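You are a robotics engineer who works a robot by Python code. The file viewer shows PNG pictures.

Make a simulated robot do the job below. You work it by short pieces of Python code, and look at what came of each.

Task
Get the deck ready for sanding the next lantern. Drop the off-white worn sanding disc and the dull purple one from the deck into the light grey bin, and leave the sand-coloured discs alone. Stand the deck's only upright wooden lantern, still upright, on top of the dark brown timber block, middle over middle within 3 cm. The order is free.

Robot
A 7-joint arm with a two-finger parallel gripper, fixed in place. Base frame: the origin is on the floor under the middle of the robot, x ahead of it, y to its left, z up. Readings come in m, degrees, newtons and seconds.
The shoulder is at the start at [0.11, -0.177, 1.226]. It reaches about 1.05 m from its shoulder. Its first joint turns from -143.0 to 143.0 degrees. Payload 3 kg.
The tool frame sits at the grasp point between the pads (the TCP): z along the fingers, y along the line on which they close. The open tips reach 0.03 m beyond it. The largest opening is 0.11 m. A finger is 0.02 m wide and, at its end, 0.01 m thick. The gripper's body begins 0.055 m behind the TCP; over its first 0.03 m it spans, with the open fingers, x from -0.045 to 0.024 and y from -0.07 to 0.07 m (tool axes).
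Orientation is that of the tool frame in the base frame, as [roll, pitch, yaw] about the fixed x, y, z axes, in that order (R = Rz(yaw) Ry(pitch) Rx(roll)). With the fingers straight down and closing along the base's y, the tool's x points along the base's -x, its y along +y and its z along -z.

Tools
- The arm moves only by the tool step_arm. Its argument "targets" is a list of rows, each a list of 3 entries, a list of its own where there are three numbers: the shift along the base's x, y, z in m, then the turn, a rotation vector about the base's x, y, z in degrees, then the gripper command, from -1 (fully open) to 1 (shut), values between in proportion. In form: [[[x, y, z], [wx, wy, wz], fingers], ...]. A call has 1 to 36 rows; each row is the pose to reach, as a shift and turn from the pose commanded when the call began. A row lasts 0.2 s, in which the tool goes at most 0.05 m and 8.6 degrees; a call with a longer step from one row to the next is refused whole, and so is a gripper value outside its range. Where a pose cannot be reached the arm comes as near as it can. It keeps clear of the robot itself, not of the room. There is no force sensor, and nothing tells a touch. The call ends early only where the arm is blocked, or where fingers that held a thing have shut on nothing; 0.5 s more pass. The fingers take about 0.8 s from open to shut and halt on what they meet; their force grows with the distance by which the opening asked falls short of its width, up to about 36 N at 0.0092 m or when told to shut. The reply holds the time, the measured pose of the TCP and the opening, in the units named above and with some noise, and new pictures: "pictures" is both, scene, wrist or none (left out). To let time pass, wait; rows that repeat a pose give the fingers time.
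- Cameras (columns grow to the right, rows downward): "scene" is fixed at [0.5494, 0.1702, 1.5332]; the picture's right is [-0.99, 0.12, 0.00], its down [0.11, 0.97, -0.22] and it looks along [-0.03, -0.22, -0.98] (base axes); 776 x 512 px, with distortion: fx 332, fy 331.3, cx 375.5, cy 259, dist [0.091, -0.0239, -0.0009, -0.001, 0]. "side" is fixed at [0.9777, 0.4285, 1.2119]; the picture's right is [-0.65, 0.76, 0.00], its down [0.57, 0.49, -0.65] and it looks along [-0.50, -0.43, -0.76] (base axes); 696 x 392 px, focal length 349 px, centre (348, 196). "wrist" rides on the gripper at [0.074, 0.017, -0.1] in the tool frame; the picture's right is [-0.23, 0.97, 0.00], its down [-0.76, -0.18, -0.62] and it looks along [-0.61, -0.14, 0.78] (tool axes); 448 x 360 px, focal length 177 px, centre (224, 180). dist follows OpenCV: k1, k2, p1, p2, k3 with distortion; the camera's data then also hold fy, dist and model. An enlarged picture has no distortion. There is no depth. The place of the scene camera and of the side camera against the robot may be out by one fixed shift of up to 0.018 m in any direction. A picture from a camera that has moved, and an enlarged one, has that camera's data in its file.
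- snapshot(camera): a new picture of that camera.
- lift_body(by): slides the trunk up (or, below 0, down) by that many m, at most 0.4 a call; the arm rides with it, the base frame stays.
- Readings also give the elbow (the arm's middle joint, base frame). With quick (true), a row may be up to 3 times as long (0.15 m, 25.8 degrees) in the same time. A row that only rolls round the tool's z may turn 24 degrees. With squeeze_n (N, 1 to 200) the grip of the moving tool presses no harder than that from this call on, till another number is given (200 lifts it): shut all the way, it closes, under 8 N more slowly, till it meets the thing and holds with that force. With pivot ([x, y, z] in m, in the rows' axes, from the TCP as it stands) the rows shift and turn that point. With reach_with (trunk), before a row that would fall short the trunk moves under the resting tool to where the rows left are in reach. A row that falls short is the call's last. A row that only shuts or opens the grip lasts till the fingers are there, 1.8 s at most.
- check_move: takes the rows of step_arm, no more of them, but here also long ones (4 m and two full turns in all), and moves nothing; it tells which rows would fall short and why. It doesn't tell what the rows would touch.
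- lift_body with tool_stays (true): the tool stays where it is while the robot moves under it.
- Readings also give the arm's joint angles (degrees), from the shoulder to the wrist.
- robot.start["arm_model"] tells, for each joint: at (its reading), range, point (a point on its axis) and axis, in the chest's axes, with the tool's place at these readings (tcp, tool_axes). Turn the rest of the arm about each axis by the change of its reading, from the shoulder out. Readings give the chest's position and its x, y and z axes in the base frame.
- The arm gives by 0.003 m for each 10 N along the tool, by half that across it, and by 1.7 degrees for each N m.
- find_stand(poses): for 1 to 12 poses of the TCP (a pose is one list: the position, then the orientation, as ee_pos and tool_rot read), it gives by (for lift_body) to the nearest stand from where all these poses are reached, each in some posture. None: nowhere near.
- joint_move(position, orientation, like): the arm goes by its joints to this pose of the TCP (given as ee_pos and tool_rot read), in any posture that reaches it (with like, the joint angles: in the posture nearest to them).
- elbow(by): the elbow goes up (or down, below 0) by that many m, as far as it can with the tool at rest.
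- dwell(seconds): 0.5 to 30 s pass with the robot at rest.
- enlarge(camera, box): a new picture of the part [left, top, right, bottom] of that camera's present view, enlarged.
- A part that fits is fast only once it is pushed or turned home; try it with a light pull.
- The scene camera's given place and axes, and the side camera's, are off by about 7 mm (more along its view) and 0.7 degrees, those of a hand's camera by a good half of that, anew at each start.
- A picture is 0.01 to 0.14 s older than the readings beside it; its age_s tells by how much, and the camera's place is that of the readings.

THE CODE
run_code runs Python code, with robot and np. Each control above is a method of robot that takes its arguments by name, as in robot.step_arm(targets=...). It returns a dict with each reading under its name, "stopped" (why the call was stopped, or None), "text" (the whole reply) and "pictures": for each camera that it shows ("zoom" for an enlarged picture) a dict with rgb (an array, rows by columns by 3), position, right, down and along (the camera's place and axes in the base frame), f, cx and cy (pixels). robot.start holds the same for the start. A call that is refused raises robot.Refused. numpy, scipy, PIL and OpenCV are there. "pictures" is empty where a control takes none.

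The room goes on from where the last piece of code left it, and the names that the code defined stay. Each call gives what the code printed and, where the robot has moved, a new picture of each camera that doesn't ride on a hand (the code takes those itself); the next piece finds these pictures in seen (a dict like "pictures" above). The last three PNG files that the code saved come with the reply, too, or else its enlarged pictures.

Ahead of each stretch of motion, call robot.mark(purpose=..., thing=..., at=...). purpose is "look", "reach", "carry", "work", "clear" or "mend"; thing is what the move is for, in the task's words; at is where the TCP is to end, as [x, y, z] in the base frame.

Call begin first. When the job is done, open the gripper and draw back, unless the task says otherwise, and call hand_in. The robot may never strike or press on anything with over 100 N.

Request:
begin()

```text
The code runs in /workdir/runs/start0.
t: 0.0
ee_pos: [0.2647, -0.3621, 0.5661]
tool_rot: [179.8, -0.1, 180.0]
width: 0.11
joint angles: [56.7, -4.2, 36.1, 36.7, 69.6, -32.5, -3.1]
elbow: [0.0471, -0.3501, 0.8257]
trunk travel left (down, up): [-0.533, 0.357]
chest position: [0.0005, -0.0028, 1.1404]
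chest axes: [[1.0, 0.0004, -0.0002], [-0.0004, 1.0, 0.0019], [0.0002, -0.0019, 1.0]]
at 0 s; pictures: scene, side
```

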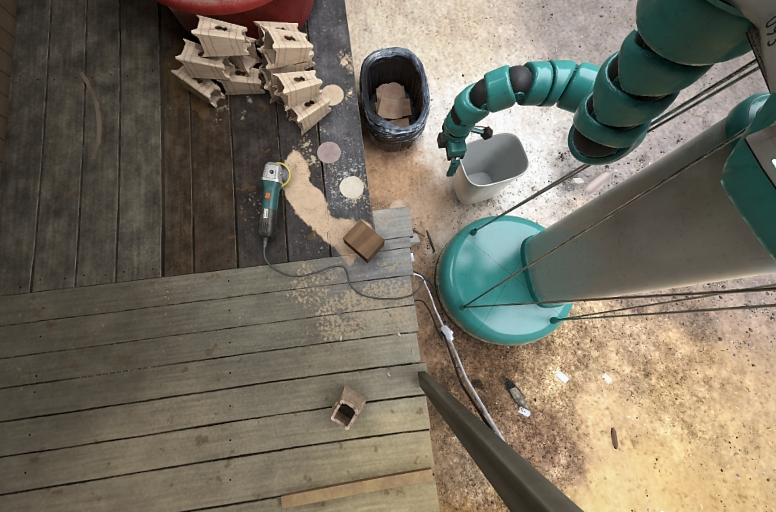

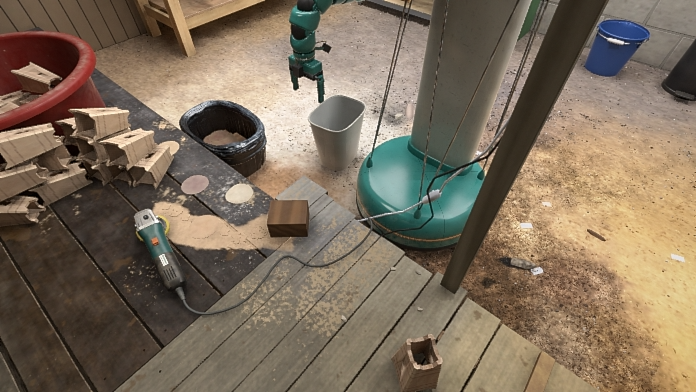

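```python
from PIL import Image
s=robot.start
for k,v in s.items():
    if k!='pictures': print(k,v)
for k,v in s['pictures'].items():
    print(k,{a:b for a,b in v.items() if a!='rgb'})
Z={}
def zoom(name,cam,box):
    r=robot.enlarge(camera=cam,box=box)
    p=r['pictures']['zoom']; Z[name]=p
    Image.fromarray(p['rgb']).save(name+'.png')
    print(name,p['rgb'].shape,{a:b for a,b in p.items() if a!='rgb'})
    return p
zoom('sc_discs','scene',[290,120,420,270])
zoom('sd_discs','side',[165,150,335,250])
r=robot.snapshot(camera='wrist'); Image.fromarray(r['pictures']['wrist']['rgb']).save('w.png'); print({a:b for a,b in r['pictures']['wrist'].items() if a!='rgb'})
```

```text
stopped None
text t: 0.0
ee_pos: [0.2647, -0.3621, 0.5661]
tool_rot: [179.8, -0.1, 180.0]
width: 0.11
joint angles: [56.7, -4.2, 36.1, 36.7, 69.6, -32.5, -3.1]
elbow: [0.0471, -0.3501, 0.8257]
trunk travel left (down, up): [-0.533, 0.357]
chest position: [0.0005, -0.0028, 1.1404]
chest axes: [[1.0, 0.0004, -0.0002], [-0.0004, 1.0, 0.0019], [0.0002, -0.0019, 1.0]]
t 0.0
ee_pos [0.2647, -0.3621, 0.5661]
tool_rot [179.8, -0.1, 180.0]
width 0.11
joint angles [56.7, -4.2, 36.1, 36.7, 69.6, -32.5, -3.1]
elbow [0.0471, -0.3501, 0.8257]
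trunk travel left (down, up) [-0.533, 0.357]
chest position [0.0005, -0.0028, 1.1404]
chest axes [[1.0, 0.0004, -0.0002], [-0.0004, 1.0, 0.0019], [0.0002, -0.0019, 1.0]]
arm_model {'at': [56.69, -4.23, 36.1, 36.73, 69.57, -32.51, -3.13], 'range': [[-141.0, 141.0], [-24.0, 37.0], [-36.0, 36.0], [-17.0, 37.0], [-164.0, 164.0], [-39.0, 39.0], [-172.0, 172.0]], 'point': [[0.1098, -0.1748, 0.0855], [0.1019, -0.1632, -0.129], [0.0557, -0.1629, -0.2439], [0.0484, -0.3485, -0.3131], [0.1129, -0.352, -0.3046], [0.2652, -0.3604, -0.3794], [0.2652, -0.3605, -0.4394]], 'axis': [[0.0002, -0.0019, -1.0], [-2.5071, -1.6476, 0.0028], [-1.0717, 1.6314, 0.4359], [-0.5631, -1.3633, 3.7181], [0.99, -0.0536, 0.1303], [-0.1627, -2.9956, 0.0034], [-0.0008, -0.0011, -1.0]], 'slides': [False, False, False, False, False, False, False], 'tcp': [0.2651, -0.3606, -0.5744], 'tool_axes': [[-1.0, -0.0003, 0.0008], [-0.0003, 1.0, -0.0011], [-0.0008, -0.0011, -1.0]]}
scene {'position': array([0.5494, 0.1702, 1.5332]), 'right': array([-0.9933,  0.1159,  0.    ]), 'down': array([ 0.113 ,  0.9686, -0.2214]), 'along': array([-0.0257, -0.2199, -0.9752]), 'f': 332.0, 'cx': 375.5, 'cy': 259.0, 'fy': 331.3, 'dist': array([ 0.091 , -0.0239, -0.0009, -0.001 ,  0.    ]), 'model': 'radial', 'age_s': 0.129}
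wrist {'position': array([ 0.1921, -0.3476,  0.6648]), 'right': array([0.2266, 0.974 , 0.0025]), 'down': array([ 0.7631, -0.1792,  0.6209]), 'along': array([ 0.6051, -0.1388, -0.7839]), 'f': 176.9, 'cx': 224.0, 'cy': 180.0, 'age_s': 0.112}
side {'position': array([0.9777, 0.4285, 1.2119]), 'right': array([-0.6496,  0.7603,  0.    ]), 'down': array([ 0.5747,  0.4911, -0.6546]), 'along': array([-0.4977, -0.4253, -0.756 ]), 'f': 349.2, 'cx': 348.0, 'cy': 196.0, 'age_s': 0.126}
sc_discs (513, 776, 3) {'position': array([0.5494, 0.1702, 1.5332]), 'right': array([-0.9933,  0.1159,  0.    ]), 'down': array([ 0.113 ,  0.9686, -0.2214]), 'along': array([-0.0257, -0.2199, -0.9752]), 'f': 1150.2, 'cx': 458.1, 'cy': 474.9, 'age_s': 0.129}
sd_discs (392, 696, 3) {'position': array([0.9777, 0.4285, 1.2119]), 'right': array([-0.6496,  0.7603,  0.    ]), 'down': array([ 0.5747,  0.4911, -0.6546]), 'along': array([-0.4977, -0.4253, -0.756 ]), 'f': 1369.0, 'cx': 732.2, 'cy': 180.3, 'age_s': 0.126}
{'position': array([ 0.1921, -0.3476,  0.6648]), 'right': array([0.2266, 0.974 , 0.0025]), 'down': array([ 0.7631, -0.1792,  0.6209]), 'along': array([ 0.6051, -0.1388, -0.7839]), 'f': 176.9, 'cx': 224.0, 'cy': 180.0, 'age_s': 0.112}
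at 0 s; pictures: sc_discs.png, sd_discs.png, w.png
```

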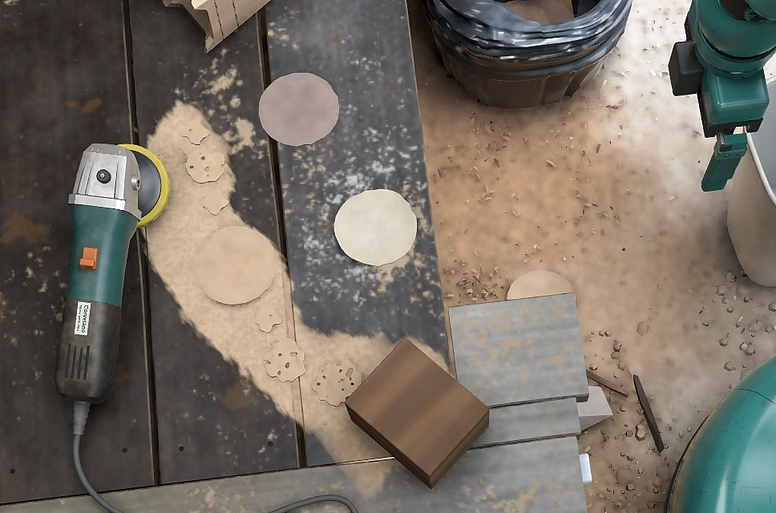

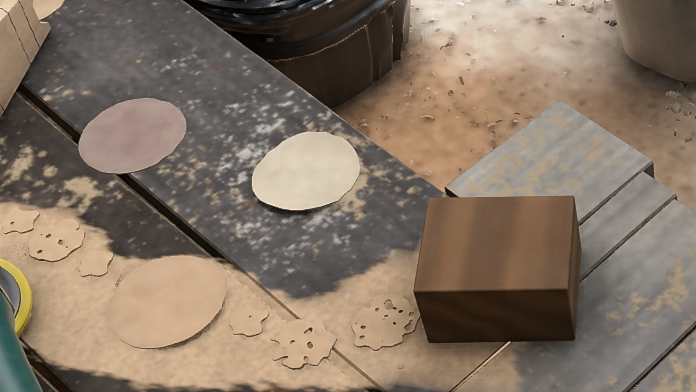

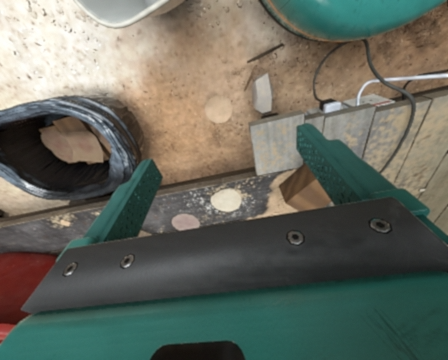

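```python
zoom('sc_d2','scene',[305,130,385,210])
zoom('sd_d2','side',[170,160,270,215])
zoom('w_d2','wrist',[160,170,260,245])
```

```text
sc_d2 (513, 776, 3) {'position': array([0.5494, 0.1702, 1.5332]), 'right': array([-0.9933,  0.1159,  0.    ]), 'down': array([ 0.113 ,  0.9686, -0.2214]), 'along': array([-0.0257, -0.2199, -0.9752]), 'f': 2163.8, 'cx': 585.0, 'cy': 831.0, 'age_s': 0.129}
sd_d2 (392, 696, 3) {'position': array([0.9777, 0.4285, 1.2119]), 'right': array([-0.6496,  0.7603,  0.    ]), 'down': array([ 0.5747,  0.4911, -0.6546]), 'along': array([-0.4977, -0.4253, -0.756 ]), 'f': 2430.7, 'cx': 1238.9, 'cy': 255.2, 'age_s': 0.126}
w_d2 (360, 448, 3) {'position': array([ 0.1921, -0.3476,  0.6648]), 'right': array([0.2266, 0.974 , 0.0025]), 'down': array([ 0.7631, -0.1792,  0.6209]), 'along': array([ 0.6051, -0.1388, -0.7839]), 'f': 792.3, 'cx': 286.7, 'cy': 56.8, 'age_s': 0.112}
at 0 s; pictures: sc_d2.png, sd_d2.png, w_d2.png
```

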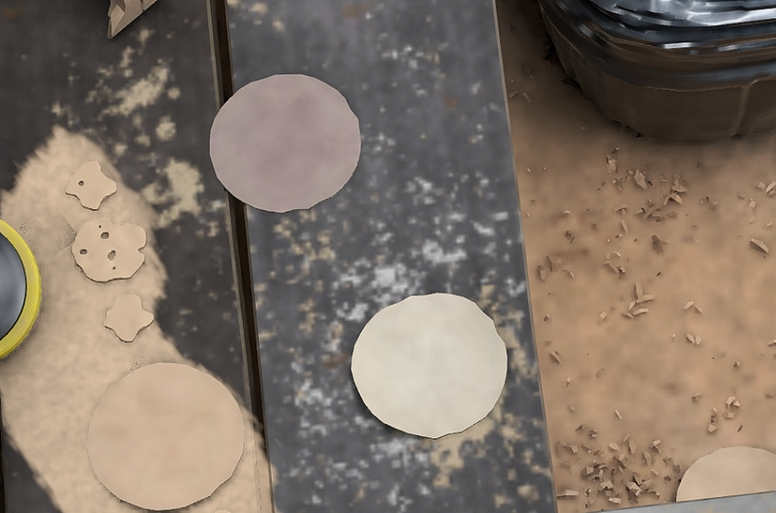

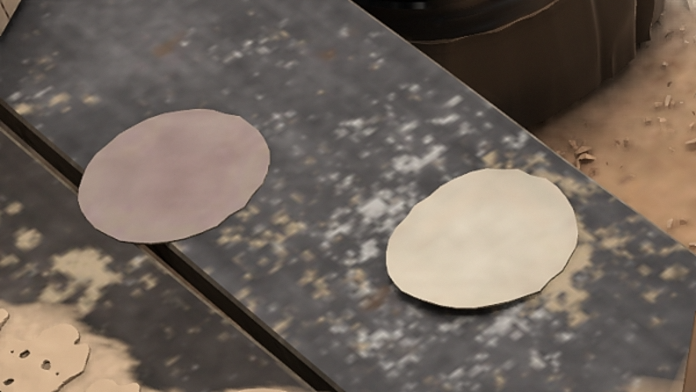

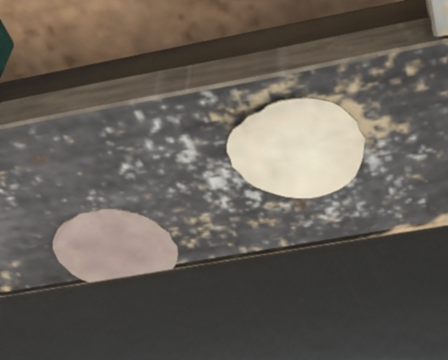

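```python
zoom('sc_l','scene',[310,370,390,445])
zoom('sd_l','side',[370,322,470,392])
zoom('sc_b','scene',[325,205,405,280])
```

```text
sc_l (513, 776, 3) {'position': array([0.5494, 0.1702, 1.5332]), 'right': array([-0.9933,  0.1159,  0.    ]), 'down': array([ 0.113 ,  0.9686, -0.2214]), 'along': array([-0.0257, -0.2199, -0.9752]), 'f': 2360.1, 'cx': 566.3, 'cy': -781.3, 'age_s': 0.129}
sd_l (392, 696, 3) {'position': array([0.9777, 0.4285, 1.2119]), 'right': array([-0.6496,  0.7603,  0.    ]), 'down': array([ 0.5747,  0.4911, -0.6546]), 'along': array([-0.4977, -0.4253, -0.756 ]), 'f': 1955.7, 'cx': -55.2, 'cy': -705.6, 'age_s': 0.126}
sc_b (513, 776, 3) {'position': array([0.5494, 0.1702, 1.5332]), 'right': array([-0.9933,  0.1159,  0.    ]), 'down': array([ 0.113 ,  0.9686, -0.2214]), 'along': array([-0.0257, -0.2199, -0.9752]), 'f': 2271.7, 'cx': 459.3, 'cy': 369.0, 'age_s': 0.129}
at 0 s; pictures: sc_l.png, sd_l.png, sc_b.png
```

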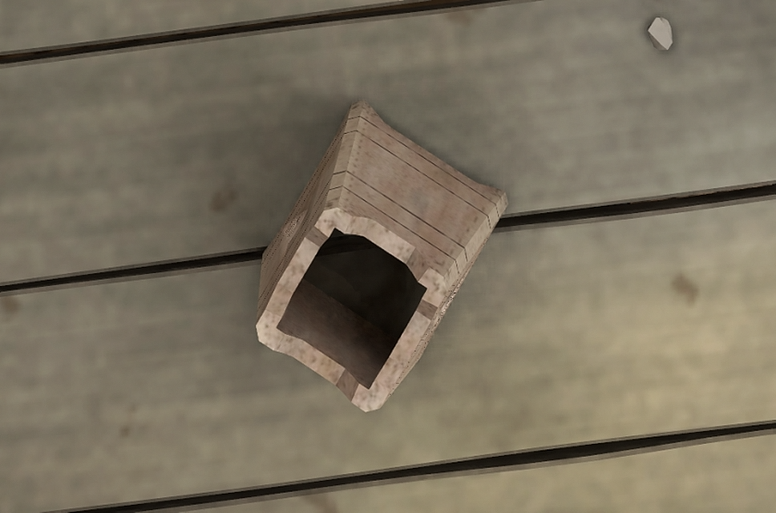

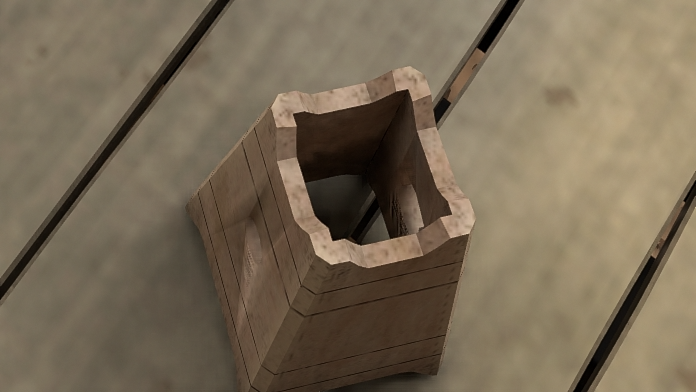

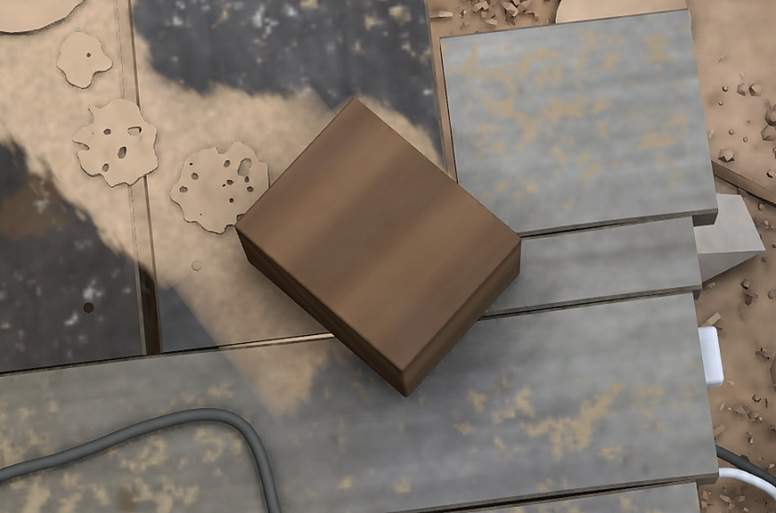

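```python
zoom('sc_bin','scene',[430,115,550,215])
zoom('sd_bin','side',[280,80,400,180])
zoom('sd_b','side',[240,185,340,250])
```

```text
sc_bin (513, 776, 3) {'position': array([0.5494, 0.1702, 1.5332]), 'right': array([-0.9933,  0.1159,  0.    ]), 'down': array([ 0.113 ,  0.9686, -0.2214]), 'along': array([-0.0257, -0.2199, -0.9752]), 'f': 1727.6, 'cx': -195.7, 'cy': 736.9, 'age_s': 0.129}
sd_bin (392, 696, 3) {'position': array([0.9777, 0.4285, 1.2119]), 'right': array([-0.6496,  0.7603,  0.    ]), 'down': array([ 0.5747,  0.4911, -0.6546]), 'along': array([-0.4977, -0.4253, -0.756 ]), 'f': 1369.0, 'cx': 379.4, 'cy': 454.7, 'age_s': 0.126}
sd_b (392, 696, 3) {'position': array([0.9777, 0.4285, 1.2119]), 'right': array([-0.6496,  0.7603,  0.    ]), 'down': array([ 0.5747,  0.4911, -0.6546]), 'along': array([-0.4977, -0.4253, -0.756 ]), 'f': 2106.2, 'cx': 697.8, 'cy': 66.3, 'age_s': 0.126}
at 0 s; pictures: sc_bin.png, sd_bin.png, sd_b.png
```

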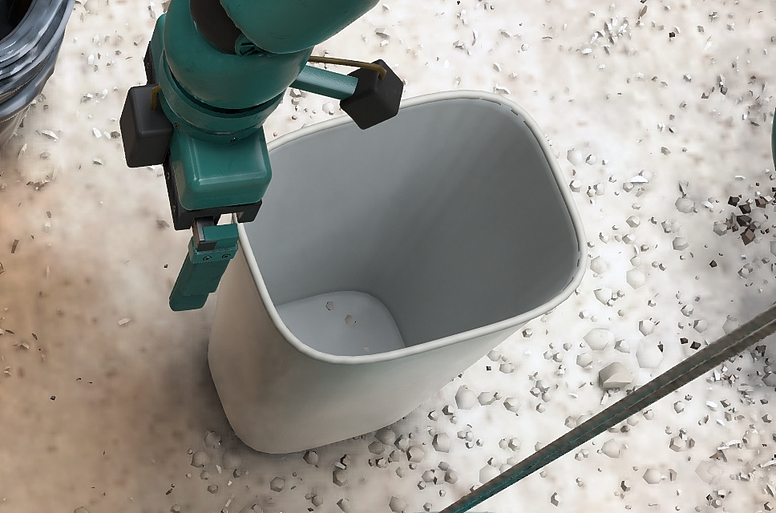

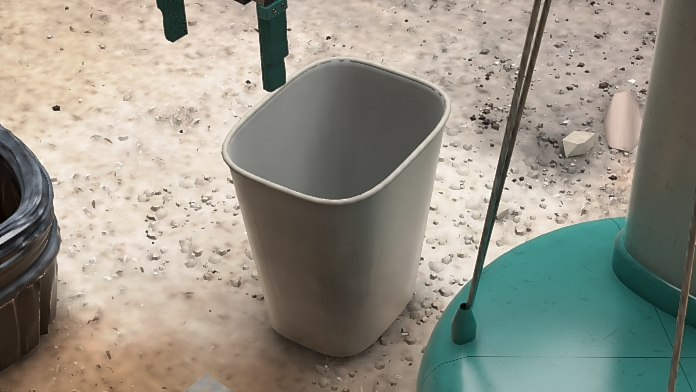

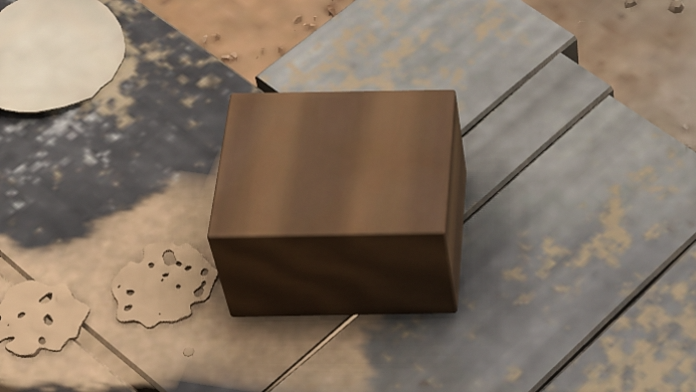

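```python
def ray(p,uv):
    d=p['along']+p['right']*(uv[0]-p['cx'])/p['f']+p['down']*(uv[1]-p['cy'])/p['f']
    return np.array(p['position']),d/np.linalg.norm(d)
def tri(*obs):
    A=np.zeros((3,3));b=np.zeros(3);R=[]
    for n,uv in obs:
        o,d=ray(Z[n] if isinstance(n,str) else n,uv);M=np.eye(3)-np.outer(d,d);A+=M;b+=M@o;R.append((o,M))
    x=np.linalg.solve(A,b)
    return np.round(x,4),[round(float(np.linalg.norm(M@(x-o))),4) for o,M in R]
def onz(n,uv,z):
    o,d=ray(Z[n] if isinstance(n,str) else n,uv);return np.round(o+d*(z-o[2])/d[2],4)
def proj(n,x):
    p=Z[n] if isinstance(n,str) else n
    v=np.array(x)-p['position'];zz=v@p['along']
    return np.array([p['cx']+p['f']*(v@p['right'])/zz,p['cy']+p['f']*(v@p['down'])/zz])
print('white',tri(('sc_d2',(429,365)),('sd_d2',(482,238))), tri(('sc_d2',(429,365)),('sd_d2',(482,238)),('w_d2',(296,148))),tri(('sc_d2',(429,365)),('w_d2',(296,148))))
print('purple',tri(('sc_d2',(285,142)),('sd_d2',(174,175))),tri(('sc_d2',(285,142)),('w_d2',(115,247))))
print('block')
for a,b in [((355,97),(231,94)),((520,237),(456,90)),((402,371),(445,234)),((236,228),(209,237)),((406,397),(456,312))]:
    print(tri(('sc_b',a),('sd_b',b)))
print('plank corner',tri(('sc_b',(441,39)),('sd_b',(256,78))), tri(('sc_b',(717,210)),('sd_b',(576,37))),tri(('sc_b',(197,266)),('sd_b',(188,352))))
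print('lantern top')
for a,b in [((333,208),(283,94)),((447,279),(415,66)),((368,412),(474,225)),((256,332),(326,262))]:
    print(tri(('sc_l',a),('sd_l',b)))
print('lantern foot',tri(('sc_l',(360,101)),('sd_l',(187,208))))
print('fingertip',tri(('sc_bin',(187,309)),('sd_bin',(274,89))))
```

```text
white (array([ 0.5809, -0.4503,  0.2183]), [0.0014, 0.0014]) (array([ 0.5879, -0.4311,  0.2508]), [0.0091, 0.0079, 0.0062]) (array([ 0.5794, -0.4284,  0.2669]), [0.002, 0.002])
purple (array([ 0.6611, -0.6259,  0.2114]), [0.0008, 0.0008]) (array([ 0.656 , -0.5935,  0.2657]), [0.0008, 0.0008])
block
(array([ 0.5589, -0.2787,  0.289 ]), [0.0018, 0.0018])
(array([ 0.4739, -0.1834,  0.2896]), [0.0008, 0.0008])
(array([ 0.55  , -0.1144,  0.2899]), [0.0021, 0.0021])
(array([ 0.6349, -0.208 ,  0.2922]), [0.0026, 0.0026])
(array([ 0.5493, -0.1159,  0.2132]), [0.0021, 0.0021])
plank corner (array([ 0.5026, -0.34  ,  0.2067]), [0.0019, 0.0019]) (array([ 0.3483, -0.2098,  0.2087]), [0.0013, 0.0013]) (array([ 0.6658, -0.211 ,  0.2129]), [0.0026, 0.0026])
lantern top
(array([0.6777, 0.3553, 0.3948]), [0.0012, 0.0012])
(array([0.6304, 0.3909, 0.3899]), [0.0022, 0.0022])
(array([0.6705, 0.4409, 0.3944]), [0.0018, 0.0018])
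(array([0.7178, 0.4039, 0.3888]), [0.0016, 0.0016])
lantern foot (array([0.6811, 0.3341, 0.2   ]), [0.0029, 0.0029])
fingertip (array([ 0.2451, -0.3172,  0.5048]), [0.0027, 0.0027])
at 0 s; pictures: none, as the robot has not moved
```

```python
zoom('sc_g','scene',[425,115,505,185])
zoom('sd_g','side',[270,35,350,108])
zoom('w_full','wrist',[110,60,360,260])
```

```text
sc_g (513, 776, 3) {'position': array([0.5494, 0.1702, 1.5332]), 'right': array([-0.9933,  0.1159,  0.    ]), 'down': array([ 0.113 ,  0.9686, -0.2214]), 'along': array([-0.0257, -0.2199, -0.9752]), 'f': 2475.0, 'cx': -268.7, 'cy': 1056.2, 'age_s': 0.129}
sd_g (392, 696, 3) {'position': array([0.9777, 0.4285, 1.2119]), 'right': array([-0.6496,  0.7603,  0.    ]), 'down': array([ 0.5747,  0.4911, -0.6546]), 'along': array([-0.4977, -0.4253, -0.756 ]), 'f': 1875.4, 'cx': 552.1, 'cy': 864.5, 'age_s': 0.126}
w_full (360, 448, 3) {'position': array([ 0.1921, -0.3476,  0.6648]), 'right': array([0.2266, 0.974 , 0.0025]), 'down': array([ 0.7631, -0.1792,  0.6209]), 'along': array([ 0.6051, -0.1388, -0.7839]), 'f': 316.9, 'cx': 204.3, 'cy': 215.8, 'age_s': 0.112}
at 0 s; pictures: sc_g.png, sd_g.png, w_full.png
```

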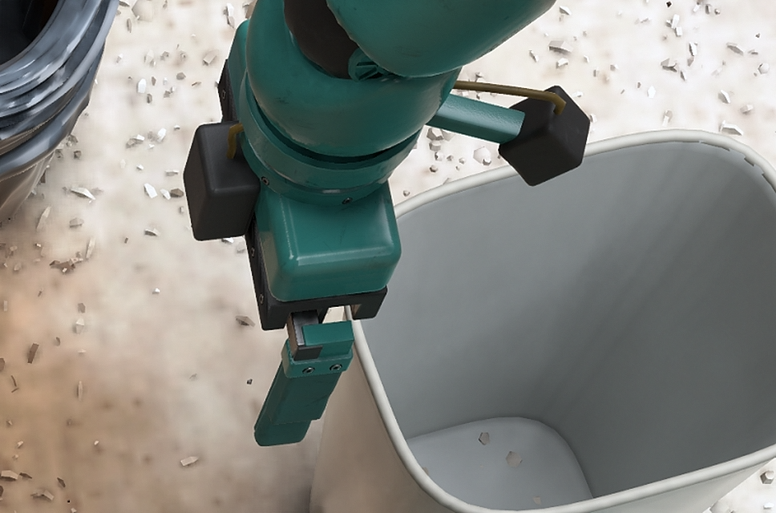

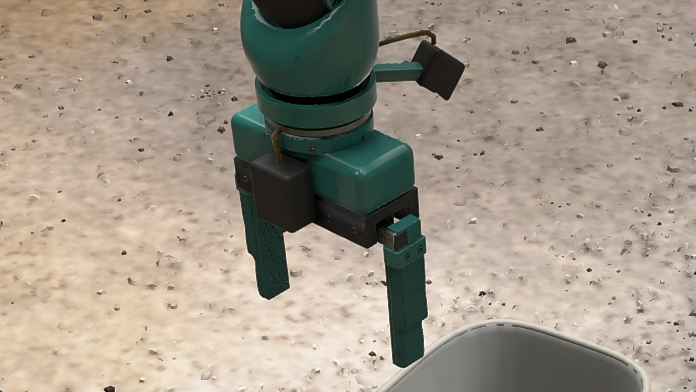

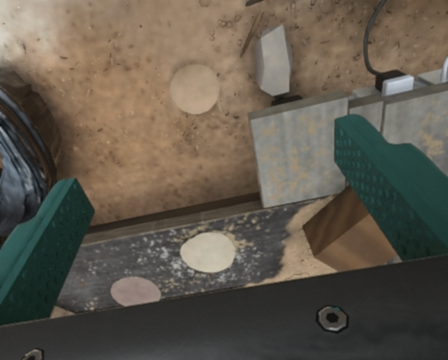

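```python
zoom('w_p','wrist',[195,40,315,150])
zoom('sc_p','scene',[365,185,445,265])
zoom('w_q','wrist',[235,140,335,220])
```

```text
w_p (360, 448, 3) {'position': array([ 0.1921, -0.3476,  0.6648]), 'right': array([0.2266, 0.974 , 0.0025]), 'down': array([ 0.7631, -0.1792,  0.6209]), 'along': array([ 0.6051, -0.1388, -0.7839]), 'f': 578.8, 'cx': 122.5, 'cy': 458.2, 'age_s': 0.112}
sc_p (513, 776, 3) {'position': array([0.5494, 0.1702, 1.5332]), 'right': array([-0.9933,  0.1159,  0.    ]), 'down': array([ 0.113 ,  0.9686, -0.2214]), 'along': array([-0.0257, -0.2199, -0.9752]), 'f': 2134.2, 'cx': 199.0, 'cy': 474.4, 'age_s': 0.129}
w_q (360, 448, 3) {'position': array([ 0.1921, -0.3476,  0.6648]), 'right': array([0.2266, 0.974 , 0.0025]), 'down': array([ 0.7631, -0.1792,  0.6209]), 'along': array([ 0.6051, -0.1388, -0.7839]), 'f': 792.3, 'cx': -49.3, 'cy': 180.0, 'age_s': 0.112}
at 0 s; pictures: w_p.png, sc_p.png, w_q.png
```

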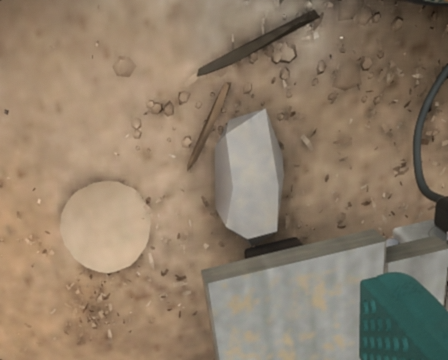

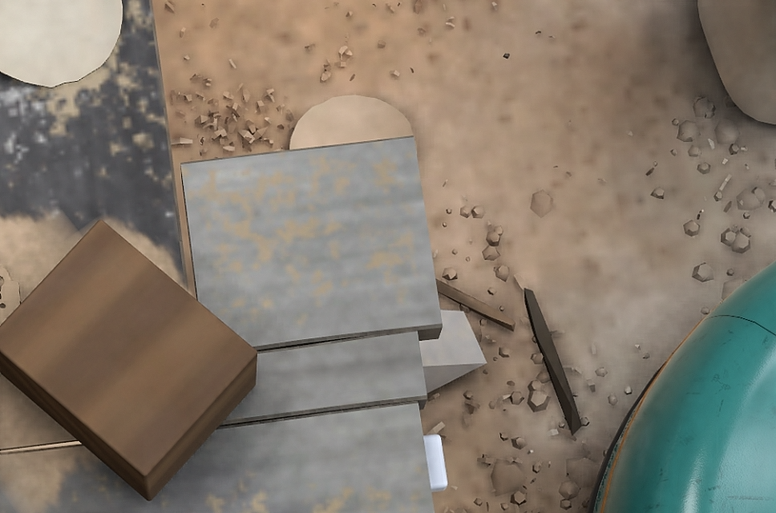

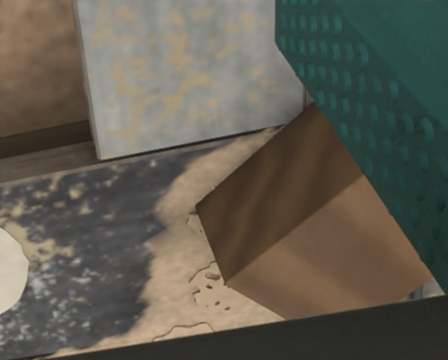

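```python
from scipy.optimize import least_squares
from scipy.spatial.transform import Rotation as Ro
def Rm(rpy): return Ro.from_euler('xyz',rpy,degrees=True).as_matrix()
def kind(n): return {'sc':0,'sd':1,'w':2}[n.split('_')[0]]
def corr(n,c):
    p=dict(Z[n]);k=kind(n)
    A=np.stack([p['right'],p['down'],p['along']],1)
    u,_,vt=np.linalg.svd(A);A=u@vt
    t=c[6*k:6*k+3];w=c[6*k+3:6*k+6]
    p['position']=np.array(p['position'])+A@t+(c[18:21] if k<2 else 0)
    B=A@Ro.from_rotvec(w).as_matrix()
    p['right'],p['down'],p['along']=B.T
    return p
T0=np.array(s['ee_pos']);R0=Rm(s['tool_rot'])
def tool(v,T=T0,R=R0): return T+R@np.array(v)
# (name, obs, prior xyz (nan free), sigma)
N=np.nan
PTS=[
('white',[('sc_d2',(429,365)),('sd_d2',(482,238)),('w_d2',(296,149))],None),
('purple',[('sc_d2',(285,142)),('sd_d2',(174,175)),('w_d2',(115,248))],None),
('b1',[('sc_b',(355,97)),('sd_b',(231,94)),('w_q',(226,284))],None),
('b2',[('sc_b',(520,237)),('sd_b',(456,90))],None),
('b3',[('sc_b',(402,371)),('sd_b',(445,234))],None),
('b4',[('sc_b',(236,228)),('sd_b',(209,237))],None),
('b3f',[('sc_b',(406,397)),('sd_b',(456,312))],None),
('p1',[('sc_b',(441,39)),('sd_b',(256,78)),('w_q',(100,159))],None),
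('p2',[('sc_b',(717,210)),('sd_b',(576,37)),('w_p',(385,241))],None),
('p3',[('sc_p',(414,137)),('sd_discs',(560,100)),('w_p',(209,283))],None),
('nail',[('sc_b',(197,266)),('sd_b',(188,352))],None),
('l1',[('sc_l',(335,229)),('sd_l',(294,113))],None),
('l2',[('sc_l',(427,289)),('sd_l',(408,89))],None),
('l3',[('sc_l',(369,389)),('sd_l',(452,213))],None),
('l4',[('sc_l',(277,328)),('sd_l',(333,241))],None),
('peb',[('sc_p',(541,202)),('w_p',(123,66))],([N,N,0.002],0.002)),
('st1',[('sc_p',(528,290)),('w_p',(199,72))],([N,N,0.005],0.004)),
('st2',[('sc_p',(576,431)),('w_p',(317,13))],([N,N,0.005],0.004)),
('st3',[('sc_p',(513,327)),('w_p',(229,84))],([N,N,0.005],0.004)),
('rock',[('sc_p',(486,363)),('w_p',(265,110))],None),
('f1',[('sc_g',(280,444)),('sd_g',(412,362))],(tool([0,0.065,0.03]),0.0015)),
('f2',[('sd_g',(279,293)),('w_full',(86,195))],(tool([0,-0.055,0.03]),0.0015)),
('f3',[('w_full',(335,140))],(tool([0,0.055,0.03]),0.0015)),
]
def BA(PTS,verbose=True):
    X0=[]
    for n,obs,pr in PTS:
        X0.append(tri(*obs)[0] if len(obs)>1 else pr[0])
    x0=np.concatenate([np.zeros(21),np.ravel(X0)])
    d=np.radians
    sig=np.array([.004,.004,.007,d(.45),d(.45),d(.45)]*2+[.0025,.0025,.004,d(.28),d(.28),d(.28)]+[.009]*3)
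    def res(x,show=False):
        c=x[:21];X=x[21:].reshape(-1,3);r=list(c/sig);cache={}
        for (n,obs,pr),P in zip(PTS,X):
            e=[]
            for cn,uv in obs:
                if cn not in cache: cache[cn]=corr(cn,c)
                ee=proj(cache[cn],P)-uv;e.append(np.round(ee,1).tolist());r+=list(ee/1.5)
            if pr is not None:
                m=~np.isnan(pr[0]);r+=list((P-np.array(pr[0]))[m]/pr[1])
            if show: print(n,np.round(P,4),e)
        return np.array(r)
    o=least_squares(res,x0,loss='soft_l1',f_scale=2,x_scale=0.01)
    if verbose:
        res(o.x,True);print(np.round(o.x[:21]/sig,2))
        C=np.linalg.inv(o.jac.T@o.jac);print('sd first pts',np.round(np.sqrt(np.diag(C))[21:30],4))
    return o.x[:21],{p[0]:x for p,x in zip(PTS,o.x[21:].reshape(-1,3))}
c,X=BA(PTS)
```

```text
white [ 0.5904 -0.4304  0.2553] [[1.1, -0.7], [-0.0, 0.9], [0.2, 0.7]]
purple [ 0.6687 -0.5988  0.2514] [[0.4, 0.5], [-0.3, -0.0], [-0.3, 0.2]]
b1 [ 0.5692 -0.2629  0.3249] [[-0.3, 0.6], [0.3, -0.4], [-0.5, 0.2]]
b2 [ 0.4868 -0.1709  0.3249] [[1.2, 1.3], [-1.9, -0.2]]
b3 [ 0.5602 -0.1044  0.324 ] [[0.1, 0.1], [-0.2, -0.0]]
b4 [ 0.6425 -0.1955  0.3256] [[-0.6, -0.6], [0.8, 0.1]]
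b3f [ 0.5602 -0.1054  0.2515] [[0.1, 0.1], [-0.1, -0.0]]
p1 [ 0.5161 -0.3206  0.2492] [[-1.3, 0.1], [0.2, -0.8], [0.1, -0.9]]
p2 [ 0.3662 -0.1958  0.249 ] [[0.9, 0.1], [-0.5, 0.3], [0.0, 0.4]]
p3 [ 0.3666 -0.3203  0.2509] [[0.1, 0.7], [-0.2, -0.5], [-0.4, 0.2]]
nail [ 0.6728 -0.1979  0.2502] [[-0.4, -0.3], [0.4, 0.1]]
l1 [0.6846 0.3598 0.4194] [[-0.1, -0.1], [0.1, 0.0]]
l2 [0.6471 0.3889 0.4186] [[-0.1, -0.2], [0.2, 0.0]]
l3 [0.6761 0.4263 0.4185] [[0.1, 0.1], [-0.2, -0.0]]
l4 [0.7138 0.3974 0.4177] [[-0.1, -0.1], [0.1, 0.0]]
peb [ 0.2428 -0.3533  0.0019] [[0.1, -0.1], [0.1, 0.1]]
st1 [ 0.2635 -0.2847  0.0052] [[0.1, 0.1], [-0.1, 0.1]]
st2 [ 0.2444 -0.1741  0.0036] [[0.2, -0.2], [0.3, 0.2]]
st3 [ 0.2792 -0.2579  0.0052] [[-0.4, -0.2], [0.2, -0.5]]
rock [ 0.3059 -0.2288  0.0209] [[-0.7, -0.4], [0.4, -0.8]]
f1 [ 0.265  -0.2971  0.5365] [[-0.4, -0.7], [1.3, 0.4]]
f2 [ 0.2647 -0.4187  0.5368] [[-0.2, -0.2], [0.9, -0.6]]
f3 [ 0.264  -0.3059  0.5362] [[-0.3, 0.3]]
[-0.61 -0.14  0.6  -0.15 -1.    0.22  0.66 -0.34 -0.06  0.9  -0.56 -0.04
  0.69 -0.31  1.46  0.45  0.12  0.9  -0.06  0.1  -0.11]
sd first pts [0.0025 0.0021 0.0026 0.003  0.0029 0.0031 0.0023 0.0018 0.0021]
at 0 s; pictures: none, as the robot has not moved
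```

```python
import cv2
def outline(p,seed,thr=22,ks=5):
    im=cv2.GaussianBlur(p['rgb'],(3,3),0);lab=cv2.cvtColor(im,cv2.COLOR_RGB2LAB).astype(float)
    ref=np.median(lab[seed[1]-15:seed[1]+15,seed[0]-15:seed[0]+15].reshape(-1,3),0)
    dd=np.sqrt(((lab-ref)**2*np.array([0.35,3,3])).sum(2))
    m=(dd<thr).astype(np.uint8);m=cv2.morphologyEx(m,cv2.MORPH_OPEN,cv2.getStructuringElement(cv2.MORPH_ELLIPSE,(ks*4+1,ks*4+1)))
    n,l=cv2.connectedComponents(m);m=(l==l[seed[1],seed[0]]).astype(np.uint8)
    return max(cv2.findContours(m,cv2.RETR_EXTERNAL,cv2.CHAIN_APPROX_NONE)[0],key=len)[:,0,:].astype(float)
def ortho(p,cx,cy,z,half,n=500):
    # top view: x to the right, y up
    xs=np.linspace(cx-half,cx+half,n);ys=np.linspace(cy+half,cy-half,n)
    XX,YY=np.meshgrid(xs,ys);V=np.stack([XX,YY,np.full_like(XX,z)],2)-p['position']
    zz=V@p['along'];u=p['cx']+p['f']*(V@p['right'])/zz;v=p['cy']+p['f']*(V@p['down'])/zz
    im=cv2.remap(p['rgb'],u.astype(np.float32),v.astype(np.float32),cv2.INTER_CUBIC)
    return im
rows=[]
for nm in ['white','purple']:
    ims=[]
    for cn in ['sc_d2','sd_d2','w_d2']:
        im=ortho(corr(cn,c),*X[nm],0.07,420)
        cv2.circle(im,(210,210),150,(255,0,0),1);cv2.drawMarker(im,(210,210),(255,0,0));ims.append(im)
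    rows.append(np.hstack(ims))
Image.fromarray(np.vstack(rows)).save('o.png')
ims=[]
for z in [0.27,0.30,0.33]:
    a=ortho(corr('sc_bin',c),0.08,-0.45,z,0.2,400);b=ortho(corr('sd_bin',c),0.08,-0.45,z,0.2,400)
    ims.append((a//2+b//2))
Image.fromarray(np.hstack(ims)).save('o2.png')
```

```text
at 0 s; pictures: o.png, o2.png
```

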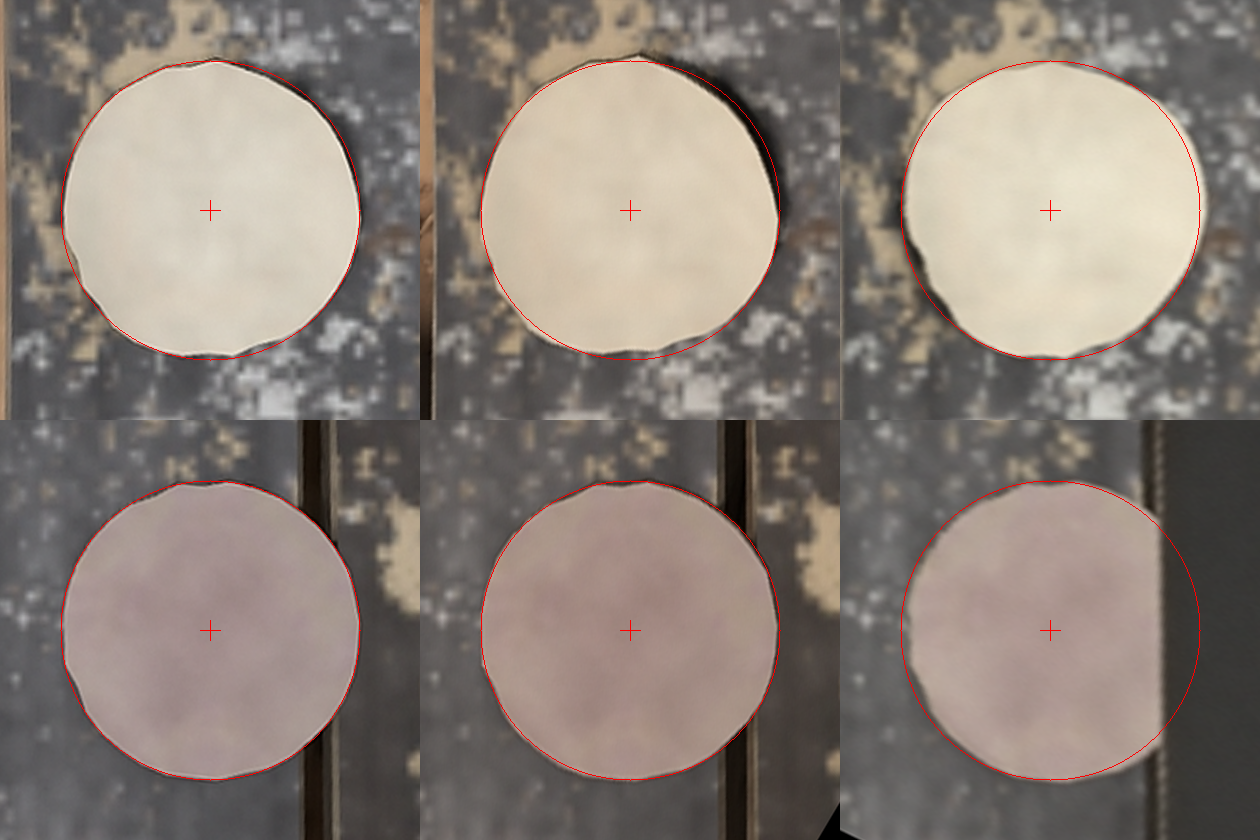

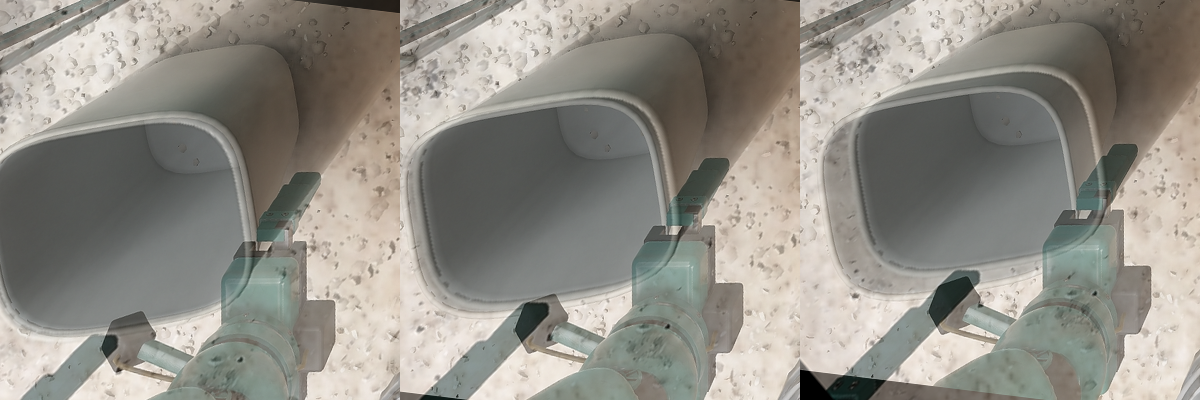

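```python
C=lambda n:corr(n,c)
for uv in [(360,101),(350,108),(374,108),(507,195),(507,205),(495,187),(262,256)]:
    print(uv,onz(C('sc_l'),uv,0.25))
for uv in [(187,208),(437,374)]:
    print(uv,onz(C('sd_l'),uv,0.25))
for uv in [(327,210),(338,208),(443,274),(446,286),(381,407),(365,412),(258,341),(256,325)]:
    print('top',uv,onz(C('sc_l'),uv,0.419))
zoom('sd_pile','side',[0,90,190,230])
zoom('sd_post','side',[400,150,560,310])
zoom('sc_post','scene',[390,340,600,512])
```

```text
(360, 101) [0.6865 0.3293 0.25  ]
(350, 108) [0.6919 0.3321 0.25  ]
(374, 108) [0.6797 0.3335 0.25  ]
(507, 195) [0.6166 0.3828 0.25  ]
(507, 205) [0.6172 0.3876 0.25  ]
(495, 187) [0.6223 0.3784 0.25  ]
(262, 256) [0.7429 0.3974 0.25  ]
(187, 208) [0.6908 0.331  0.25  ]
(437, 374) [0.6751 0.4553 0.25  ]
top (327, 210) [0.6874 0.3517 0.419 ]
top (338, 208) [0.6825 0.3514 0.419 ]
top (443, 274) [0.6394 0.3836 0.419 ]
top (446, 286) [0.6386 0.3886 0.419 ]
top (381, 407) [0.6717 0.4339 0.419 ]
top (365, 412) [0.6787 0.4351 0.419 ]
top (258, 341) [0.7223 0.4015 0.419 ]
top (256, 325) [0.7226 0.3949 0.419 ]
sd_pile (392, 696, 3) {'position': array([0.9777, 0.4285, 1.2119]), 'right': array([-0.6496,  0.7603,  0.    ]), 'down': array([ 0.5747,  0.4911, -0.6546]), 'along': array([-0.4977, -0.4253, -0.756 ]), 'f': 977.9, 'cx': 974.4, 'cy': 296.8, 'age_s': 0.126}
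sd_post (392, 696, 3) {'position': array([0.9777, 0.4285, 1.2119]), 'right': array([-0.6496,  0.7603,  0.    ]), 'down': array([ 0.5747,  0.4911, -0.6546]), 'along': array([-0.4977, -0.4253, -0.756 ]), 'f': 855.6, 'cx': 24.6, 'cy': 112.7, 'age_s': 0.126}
sc_post (513, 776, 3) {'position': array([0.5494, 0.1702, 1.5332]), 'right': array([-0.9933,  0.1159,  0.    ]), 'down': array([ 0.113 ,  0.9686, -0.2214]), 'along': array([-0.0257, -0.2199, -0.9752]), 'f': 1030.4, 'cx': 29.6, 'cy': -243.7, 'age_s': 0.129}
at 0 s; pictures: sd_pile.png, sd_post.png, sc_post.png
```

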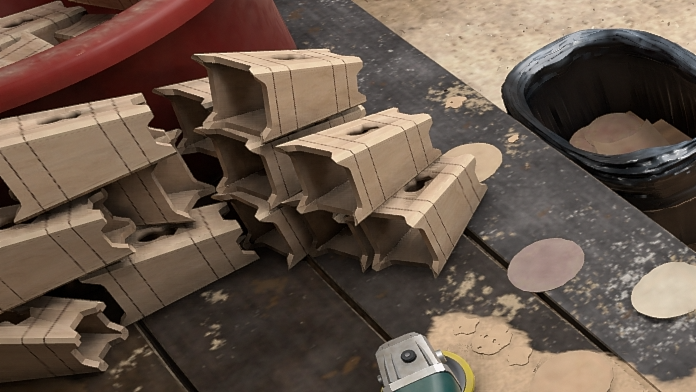

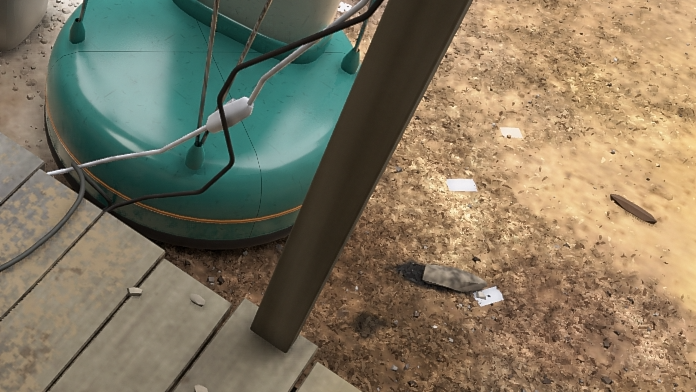

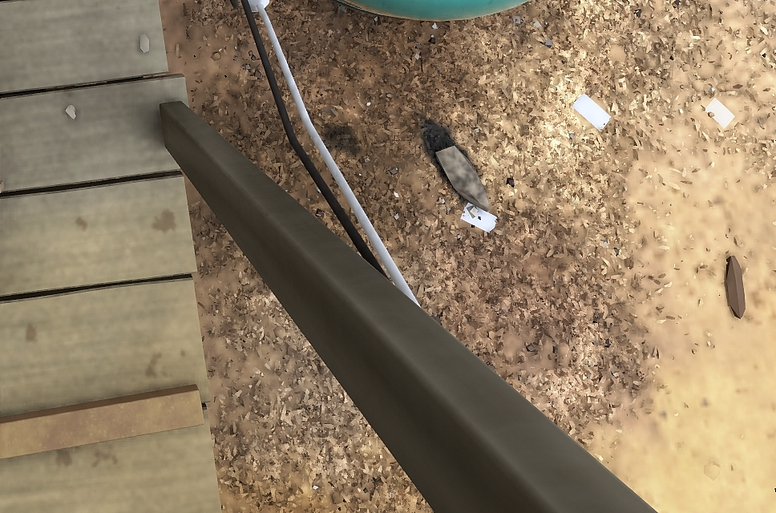

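```python
print('post',onz(C('sc_post'),(161,104),.25),onz(C('sc_post'),(165,148),.25),onz(C('sc_post'),(182,102),.25),onz(C('sd_post'),(251,329),.25),onz(C('sd_post'),(285,353),.25))
zoom('sc_cab','scene',[400,260,520,420])
print('plug',tri((C('sc_post'),(255,-10)),(C('sd_post'),(229,115))))
def pose(p,yaw): return [list(map(float,p)),[180,0,yaw]]
for yaw in [90,125,150,180,-145,-90,-55]:
    for nm,p in [('white',[.59,-.43,.28]),('purple',[.669,-.599,.28]),('bin',[.01,-.468,.33]),('lant',[.68,.393,.40]),('block',[.565,-.183,.475])]:
        try:
            r=robot.find_stand(poses=[p+[180,0,yaw]]);print(yaw,nm,r['text'])
        except Exception as e: print(yaw,nm,'E',e)
```

```text
post [0.4225 0.3177 0.25  ] [0.4249 0.3668 0.25  ] [0.3976 0.3183 0.25  ] [0.423  0.3179 0.25  ] [0.4238 0.3651 0.25  ]
sc_cab (513, 776, 3) {'position': array([0.5494, 0.1702, 1.5332]), 'right': array([-0.9933,  0.1159,  0.    ]), 'down': array([ 0.113 ,  0.9686, -0.2214]), 'along': array([-0.0257, -0.2199, -0.9752]), 'f': 1081.9, 'cx': 116.5, 'cy': -3.4, 'age_s': 0.129}
plug (array([0.3399, 0.192 , 0.4817]), [0.0036, 0.0036])
90 white by: -0.4
90 purple by: None
90 bin by: -0.1
90 lant by: None
90 block by: -0.1
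125 white by: -0.4
125 purple by: None
125 bin by: -0.1
125 lant by: None
125 block by: -0.1
150 white by: -0.4
150 purple by: None
150 bin by: -0.1
150 lant by: None
150 block by: -0.1
180 white by: -0.4
180 purple by: None
180 bin by: -0.1
180 lant by: None
180 block by: -0.1
-145 white by: -0.4
-145 purple by: None
-145 bin by: -0.1
-145 lant by: None
-145 block by: -0.1
-90 white by: -0.4
-90 purple by: None
-90 bin by: -0.1
-90 lant by: None
-90 block by: -0.1
-55 white by: -0.4
-55 purple by: None
-55 bin by: -0.1
-55 lant by: None
-55 block by: -0.1
at 0 s; pictures: scene, side, sc_cab.png
```

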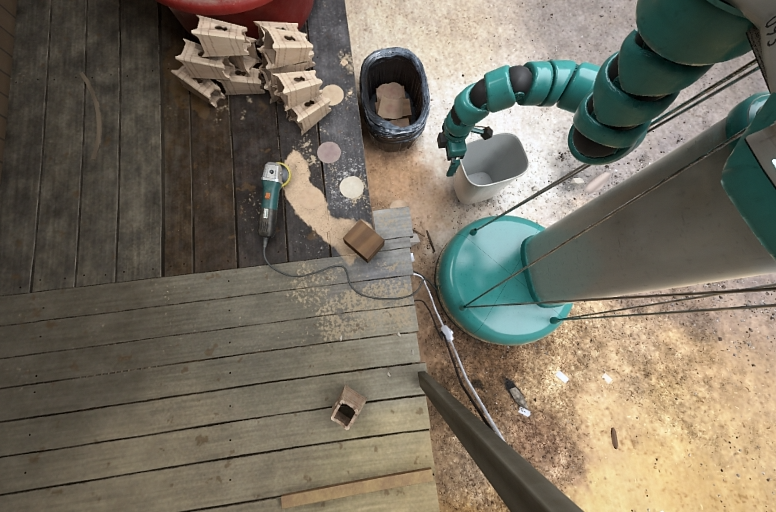

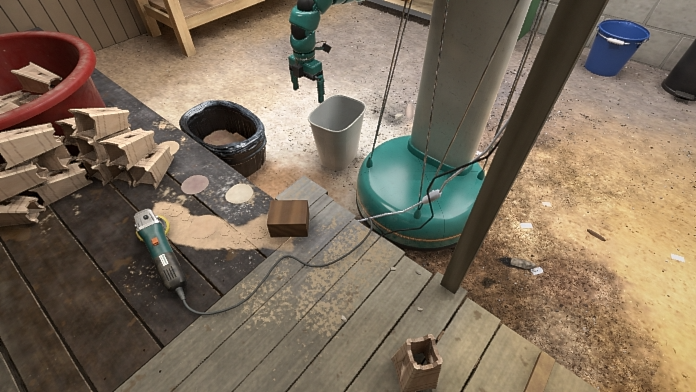

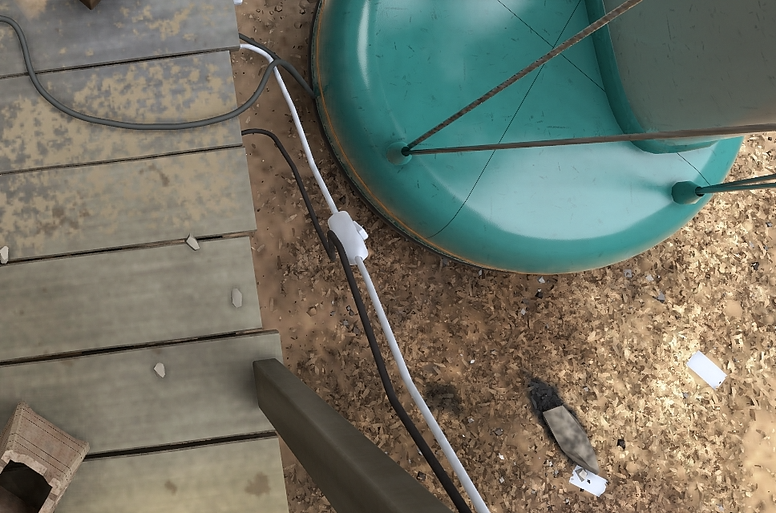

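```python
am=s['arm_model']
def rot(ax,deg): return Ro.from_rotvec(np.array(ax,float)*np.radians(deg)).as_matrix()
q0=np.array(am['at']);mult=[1,3,2,4,1,3,1]
# local axes at zero pose
R=np.eye(3);AX=[]
for i in range(7):
    a=np.array(am['axis'][i]);a/=np.linalg.norm(a);l=R.T@a;print(i,np.round(l,3));l=np.round(l);AX.append(l);R=R@rot(l,q0[i]*mult[i])
RT=R.T@np.array(am['tool_axes']).T;print(np.round(RT,3))
def rx(l,a):
    K=np.array([[0,-l[2],l[1]],[l[2],0,-l[0]],[-l[1],l[0],0]]);a=np.radians(a)
    return np.eye(3)+np.sin(a)*K+(1-np.cos(a))*K@K
def fk(q,L):
    p=np.array([0.11,-0.1748,0.0855]);R=np.eye(3);pts=[];last=[]
    lens=[[0],[L[0],L[1],L[1]],[L[2],L[3]],[L[4],L[5],L[5],L[5]],[L[6]],[L[7],L[8],L[8]],[L[9]]]
    for i in range(7):
        r=rx(AX[i],q[i])
        for l in lens[i]:
            p=p-R[:,2]*l;pts.append(p);R=R@r
        last.append(p)
    p=p-R[:,2]*L[10];pts.append(p)
    return p,R@RT,np.array(pts),np.array(last)
o=least_squares(lambda L:np.concatenate([(fk(q0,L)[3]-am['point']).ravel(),fk(q0,L)[0]-am['tcp']]),np.full(11,.065))
L=o.x;print(np.round(L,4),np.abs(o.fun).max(), fk(np.zeros(7),L)[0])
```

```text
0 [ 0.    -0.002 -1.   ]
1 [ 0.    -1.     0.001]
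2 [-1.     0.    -0.002]
3 [-0.002 -1.     0.001]
4 [ 0. -0. -1.]
5 [ 0.002 -1.    -0.   ]
6 [ 0.    -0.002 -1.   ]
[[-1.     0.     0.   ]
 [ 0.     1.    -0.002]
 [-0.    -0.002 -1.   ]]
[0.0884 0.0635 0.064  0.0661 0.0651 0.0653 0.0652 0.0593 0.065  0.06
 0.135 ] 0.00039882318286317553 [ 0.11       -0.1748     -0.97042817]
at 0 s; pictures: none, as the robot has not moved
```

```python
RG=np.array(am['range'])
CH=np.array([0.0,-0.002,0])
def fkb(q,h):
    p,R,pts,last=fk(q,L);o=CH+[0,0,h];return p+o,R,pts+o
def ik(p,R,h,qi,w=1e-5):
    def f(q):
        pp,RR,_=fkb(q,h)
        return np.concatenate([pp-p,0.3*Ro.from_matrix(RR@R.T).as_rotvec(),w*(q-qi)*np.array(mult)])
    o=least_squares(f,np.clip(qi,RG[:,0]+.01,RG[:,1]-.01),bounds=(RG[:,0],RG[:,1]),x_scale=30/np.array(mult),max_nfev=60)
    return o.x,np.linalg.norm(o.fun[:6])
rng=np.random.default_rng(0)
def ikm(p,R,h,n=5):
    out=[ik(p,R,h,q0 if i==0 else rng.uniform(RG[:,0],RG[:,1])*0.7) for i in range(n)]
    out.sort(key=lambda t:t[1]);return out
def Rt(yaw,tilt=0,tdir=0):
    # fingers lean by tilt toward azimuth tdir
    ax=np.array([np.sin(np.radians(tdir)),-np.cos(np.radians(tdir)),0])
    return rot(ax,tilt)@Rm([180,0,yaw])
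def rpy(R): return [float(x) for x in Ro.from_matrix(R).as_euler('xyz',degrees=True)]
for h in [0.74,0.70,0.66,0.61]:
    for t in [0,5,10,15]:
        q,e=ikm(np.array([.669,-.599,.28]),Rt(143,t,-37),h,3)[0];print('purple',h,t,np.round(q),round(e,4))
for h in [0.74,0.66,0.61]:
    for t in [20,30,45,60]:
        q,e=ikm(np.array([.68,.393,.385]),Rt(232,t,52),h,3)[0];print('lant',h,t,np.round(q),round(e,4))
for t in [5,10,15,20]:
    print(t,robot.find_stand(poses=[[.669,-.599,.28]+rpy(Rt(143,t,-37))])['text'])
for t in [30,40,50,60,75,90]:
    print(t,robot.find_stand(poses=[[.68,.393,.385]+rpy(Rt(232,t,52))])['text'])
```

```text
purple 0.74 0 [ 37.  27.   0.   1.   0. -27.  -0.] 0.0206
purple 0.74 5 [ 37.  27.   0.   0.   0. -26.  -0.] 0.005
purple 0.74 10 [ 30.  31.   5.  -6.   0. -19.  -3.] 0.0
purple 0.74 15 [ 45.  20.  -6.  11.  -6. -29.   1.] 0.0
purple 0.7 0 [ 37.  28.   0.   1.   0. -29.  -0.] 0.0133
purple 0.7 5 [ 38.  26.  -0.   4.  -0. -30.   0.] 0.0
purple 0.7 10 [ 27.  23.   7.   9.   6. -32.  -2.] 0.0
purple 0.7 15 [  71.   24.  -23.    5.  164.   27. -171.] 0.0
purple 0.66 0 [ 37.  29.   0.   1.   0. -30.  -0.] 0.008
purple 0.66 5 [ 27.  26.   7.   6.   3. -32.  -3.] 0.0
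purple 0.66 10 [ 67.  27. -20.   3.  -7. -29.  10.] 0.0
purple 0.66 15 [ 17.  21.  16.  12.  15. -33.  -2.] 0.0
purple 0.61 0 [ 37.  31.  -0.   1.   0. -32.  -0.] 0.004
purple 0.61 5 [ 30.  26.   5.   8.   2. -36.  -2.] 0.0
purple 0.61 10 [  5.  29.  22.   3.   4. -30. -11.] 0.0
purple 0.61 15 [ 35.  22.   2.  15.   2. -37.  -0.] 0.0
lant 0.74 20 [-44.  30.   0.  -0.   3. -22.  -9.] 0.0284
lant 0.74 30 [-44.  29.   0.  -0.   5. -19. -10.] 0.0007
lant 0.74 45 [-16.  22. -19.   7. -11. -18.  -4.] 0.0
lant 0.74 60 [-50.  17.   6.  14.  18. -16. -12.] 0.0
lant 0.66 20 [-44.  32.   0.   0.   3. -25.  -8.] 0.0235
lant 0.66 30 [-45.  28.   1.   5.   5. -25.  -9.] 0.0
lant 0.66 45 [-12.  37. -24.  -9.  18.  -8.  -2.] 0.0
lant 0.66 60 [  87.  -23.  -34.   -4. -130.  -14.  -35.] 0.0
lant 0.61 20 [-44.  33.   0.   0.   3. -26.  -8.] 0.0243
lant 0.61 30 [-33.  31.  -7.   3.   3. -26.  -4.] 0.0
lant 0.61 45 [-55.  23.   9.  14.  15. -27.  -9.] 0.0
lant 0.61 60 [-52.  19.   8.  17.  19. -22.  -7.] 0.0
5 by: -0.5
10 by: -0.5
15 by: -0.5
20 by: -0.5
30 by: -0.5
40 by: -0.5
50 by: -0.5
60 by: -0.5
75 by: -0.5
solution.py:74: UserWarning: Gimbal lock detected. Setting third angle to zero since it is not possible to uniquely determine all angles.
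90 by: -0.5
at 0 s; pictures: scene, side
```

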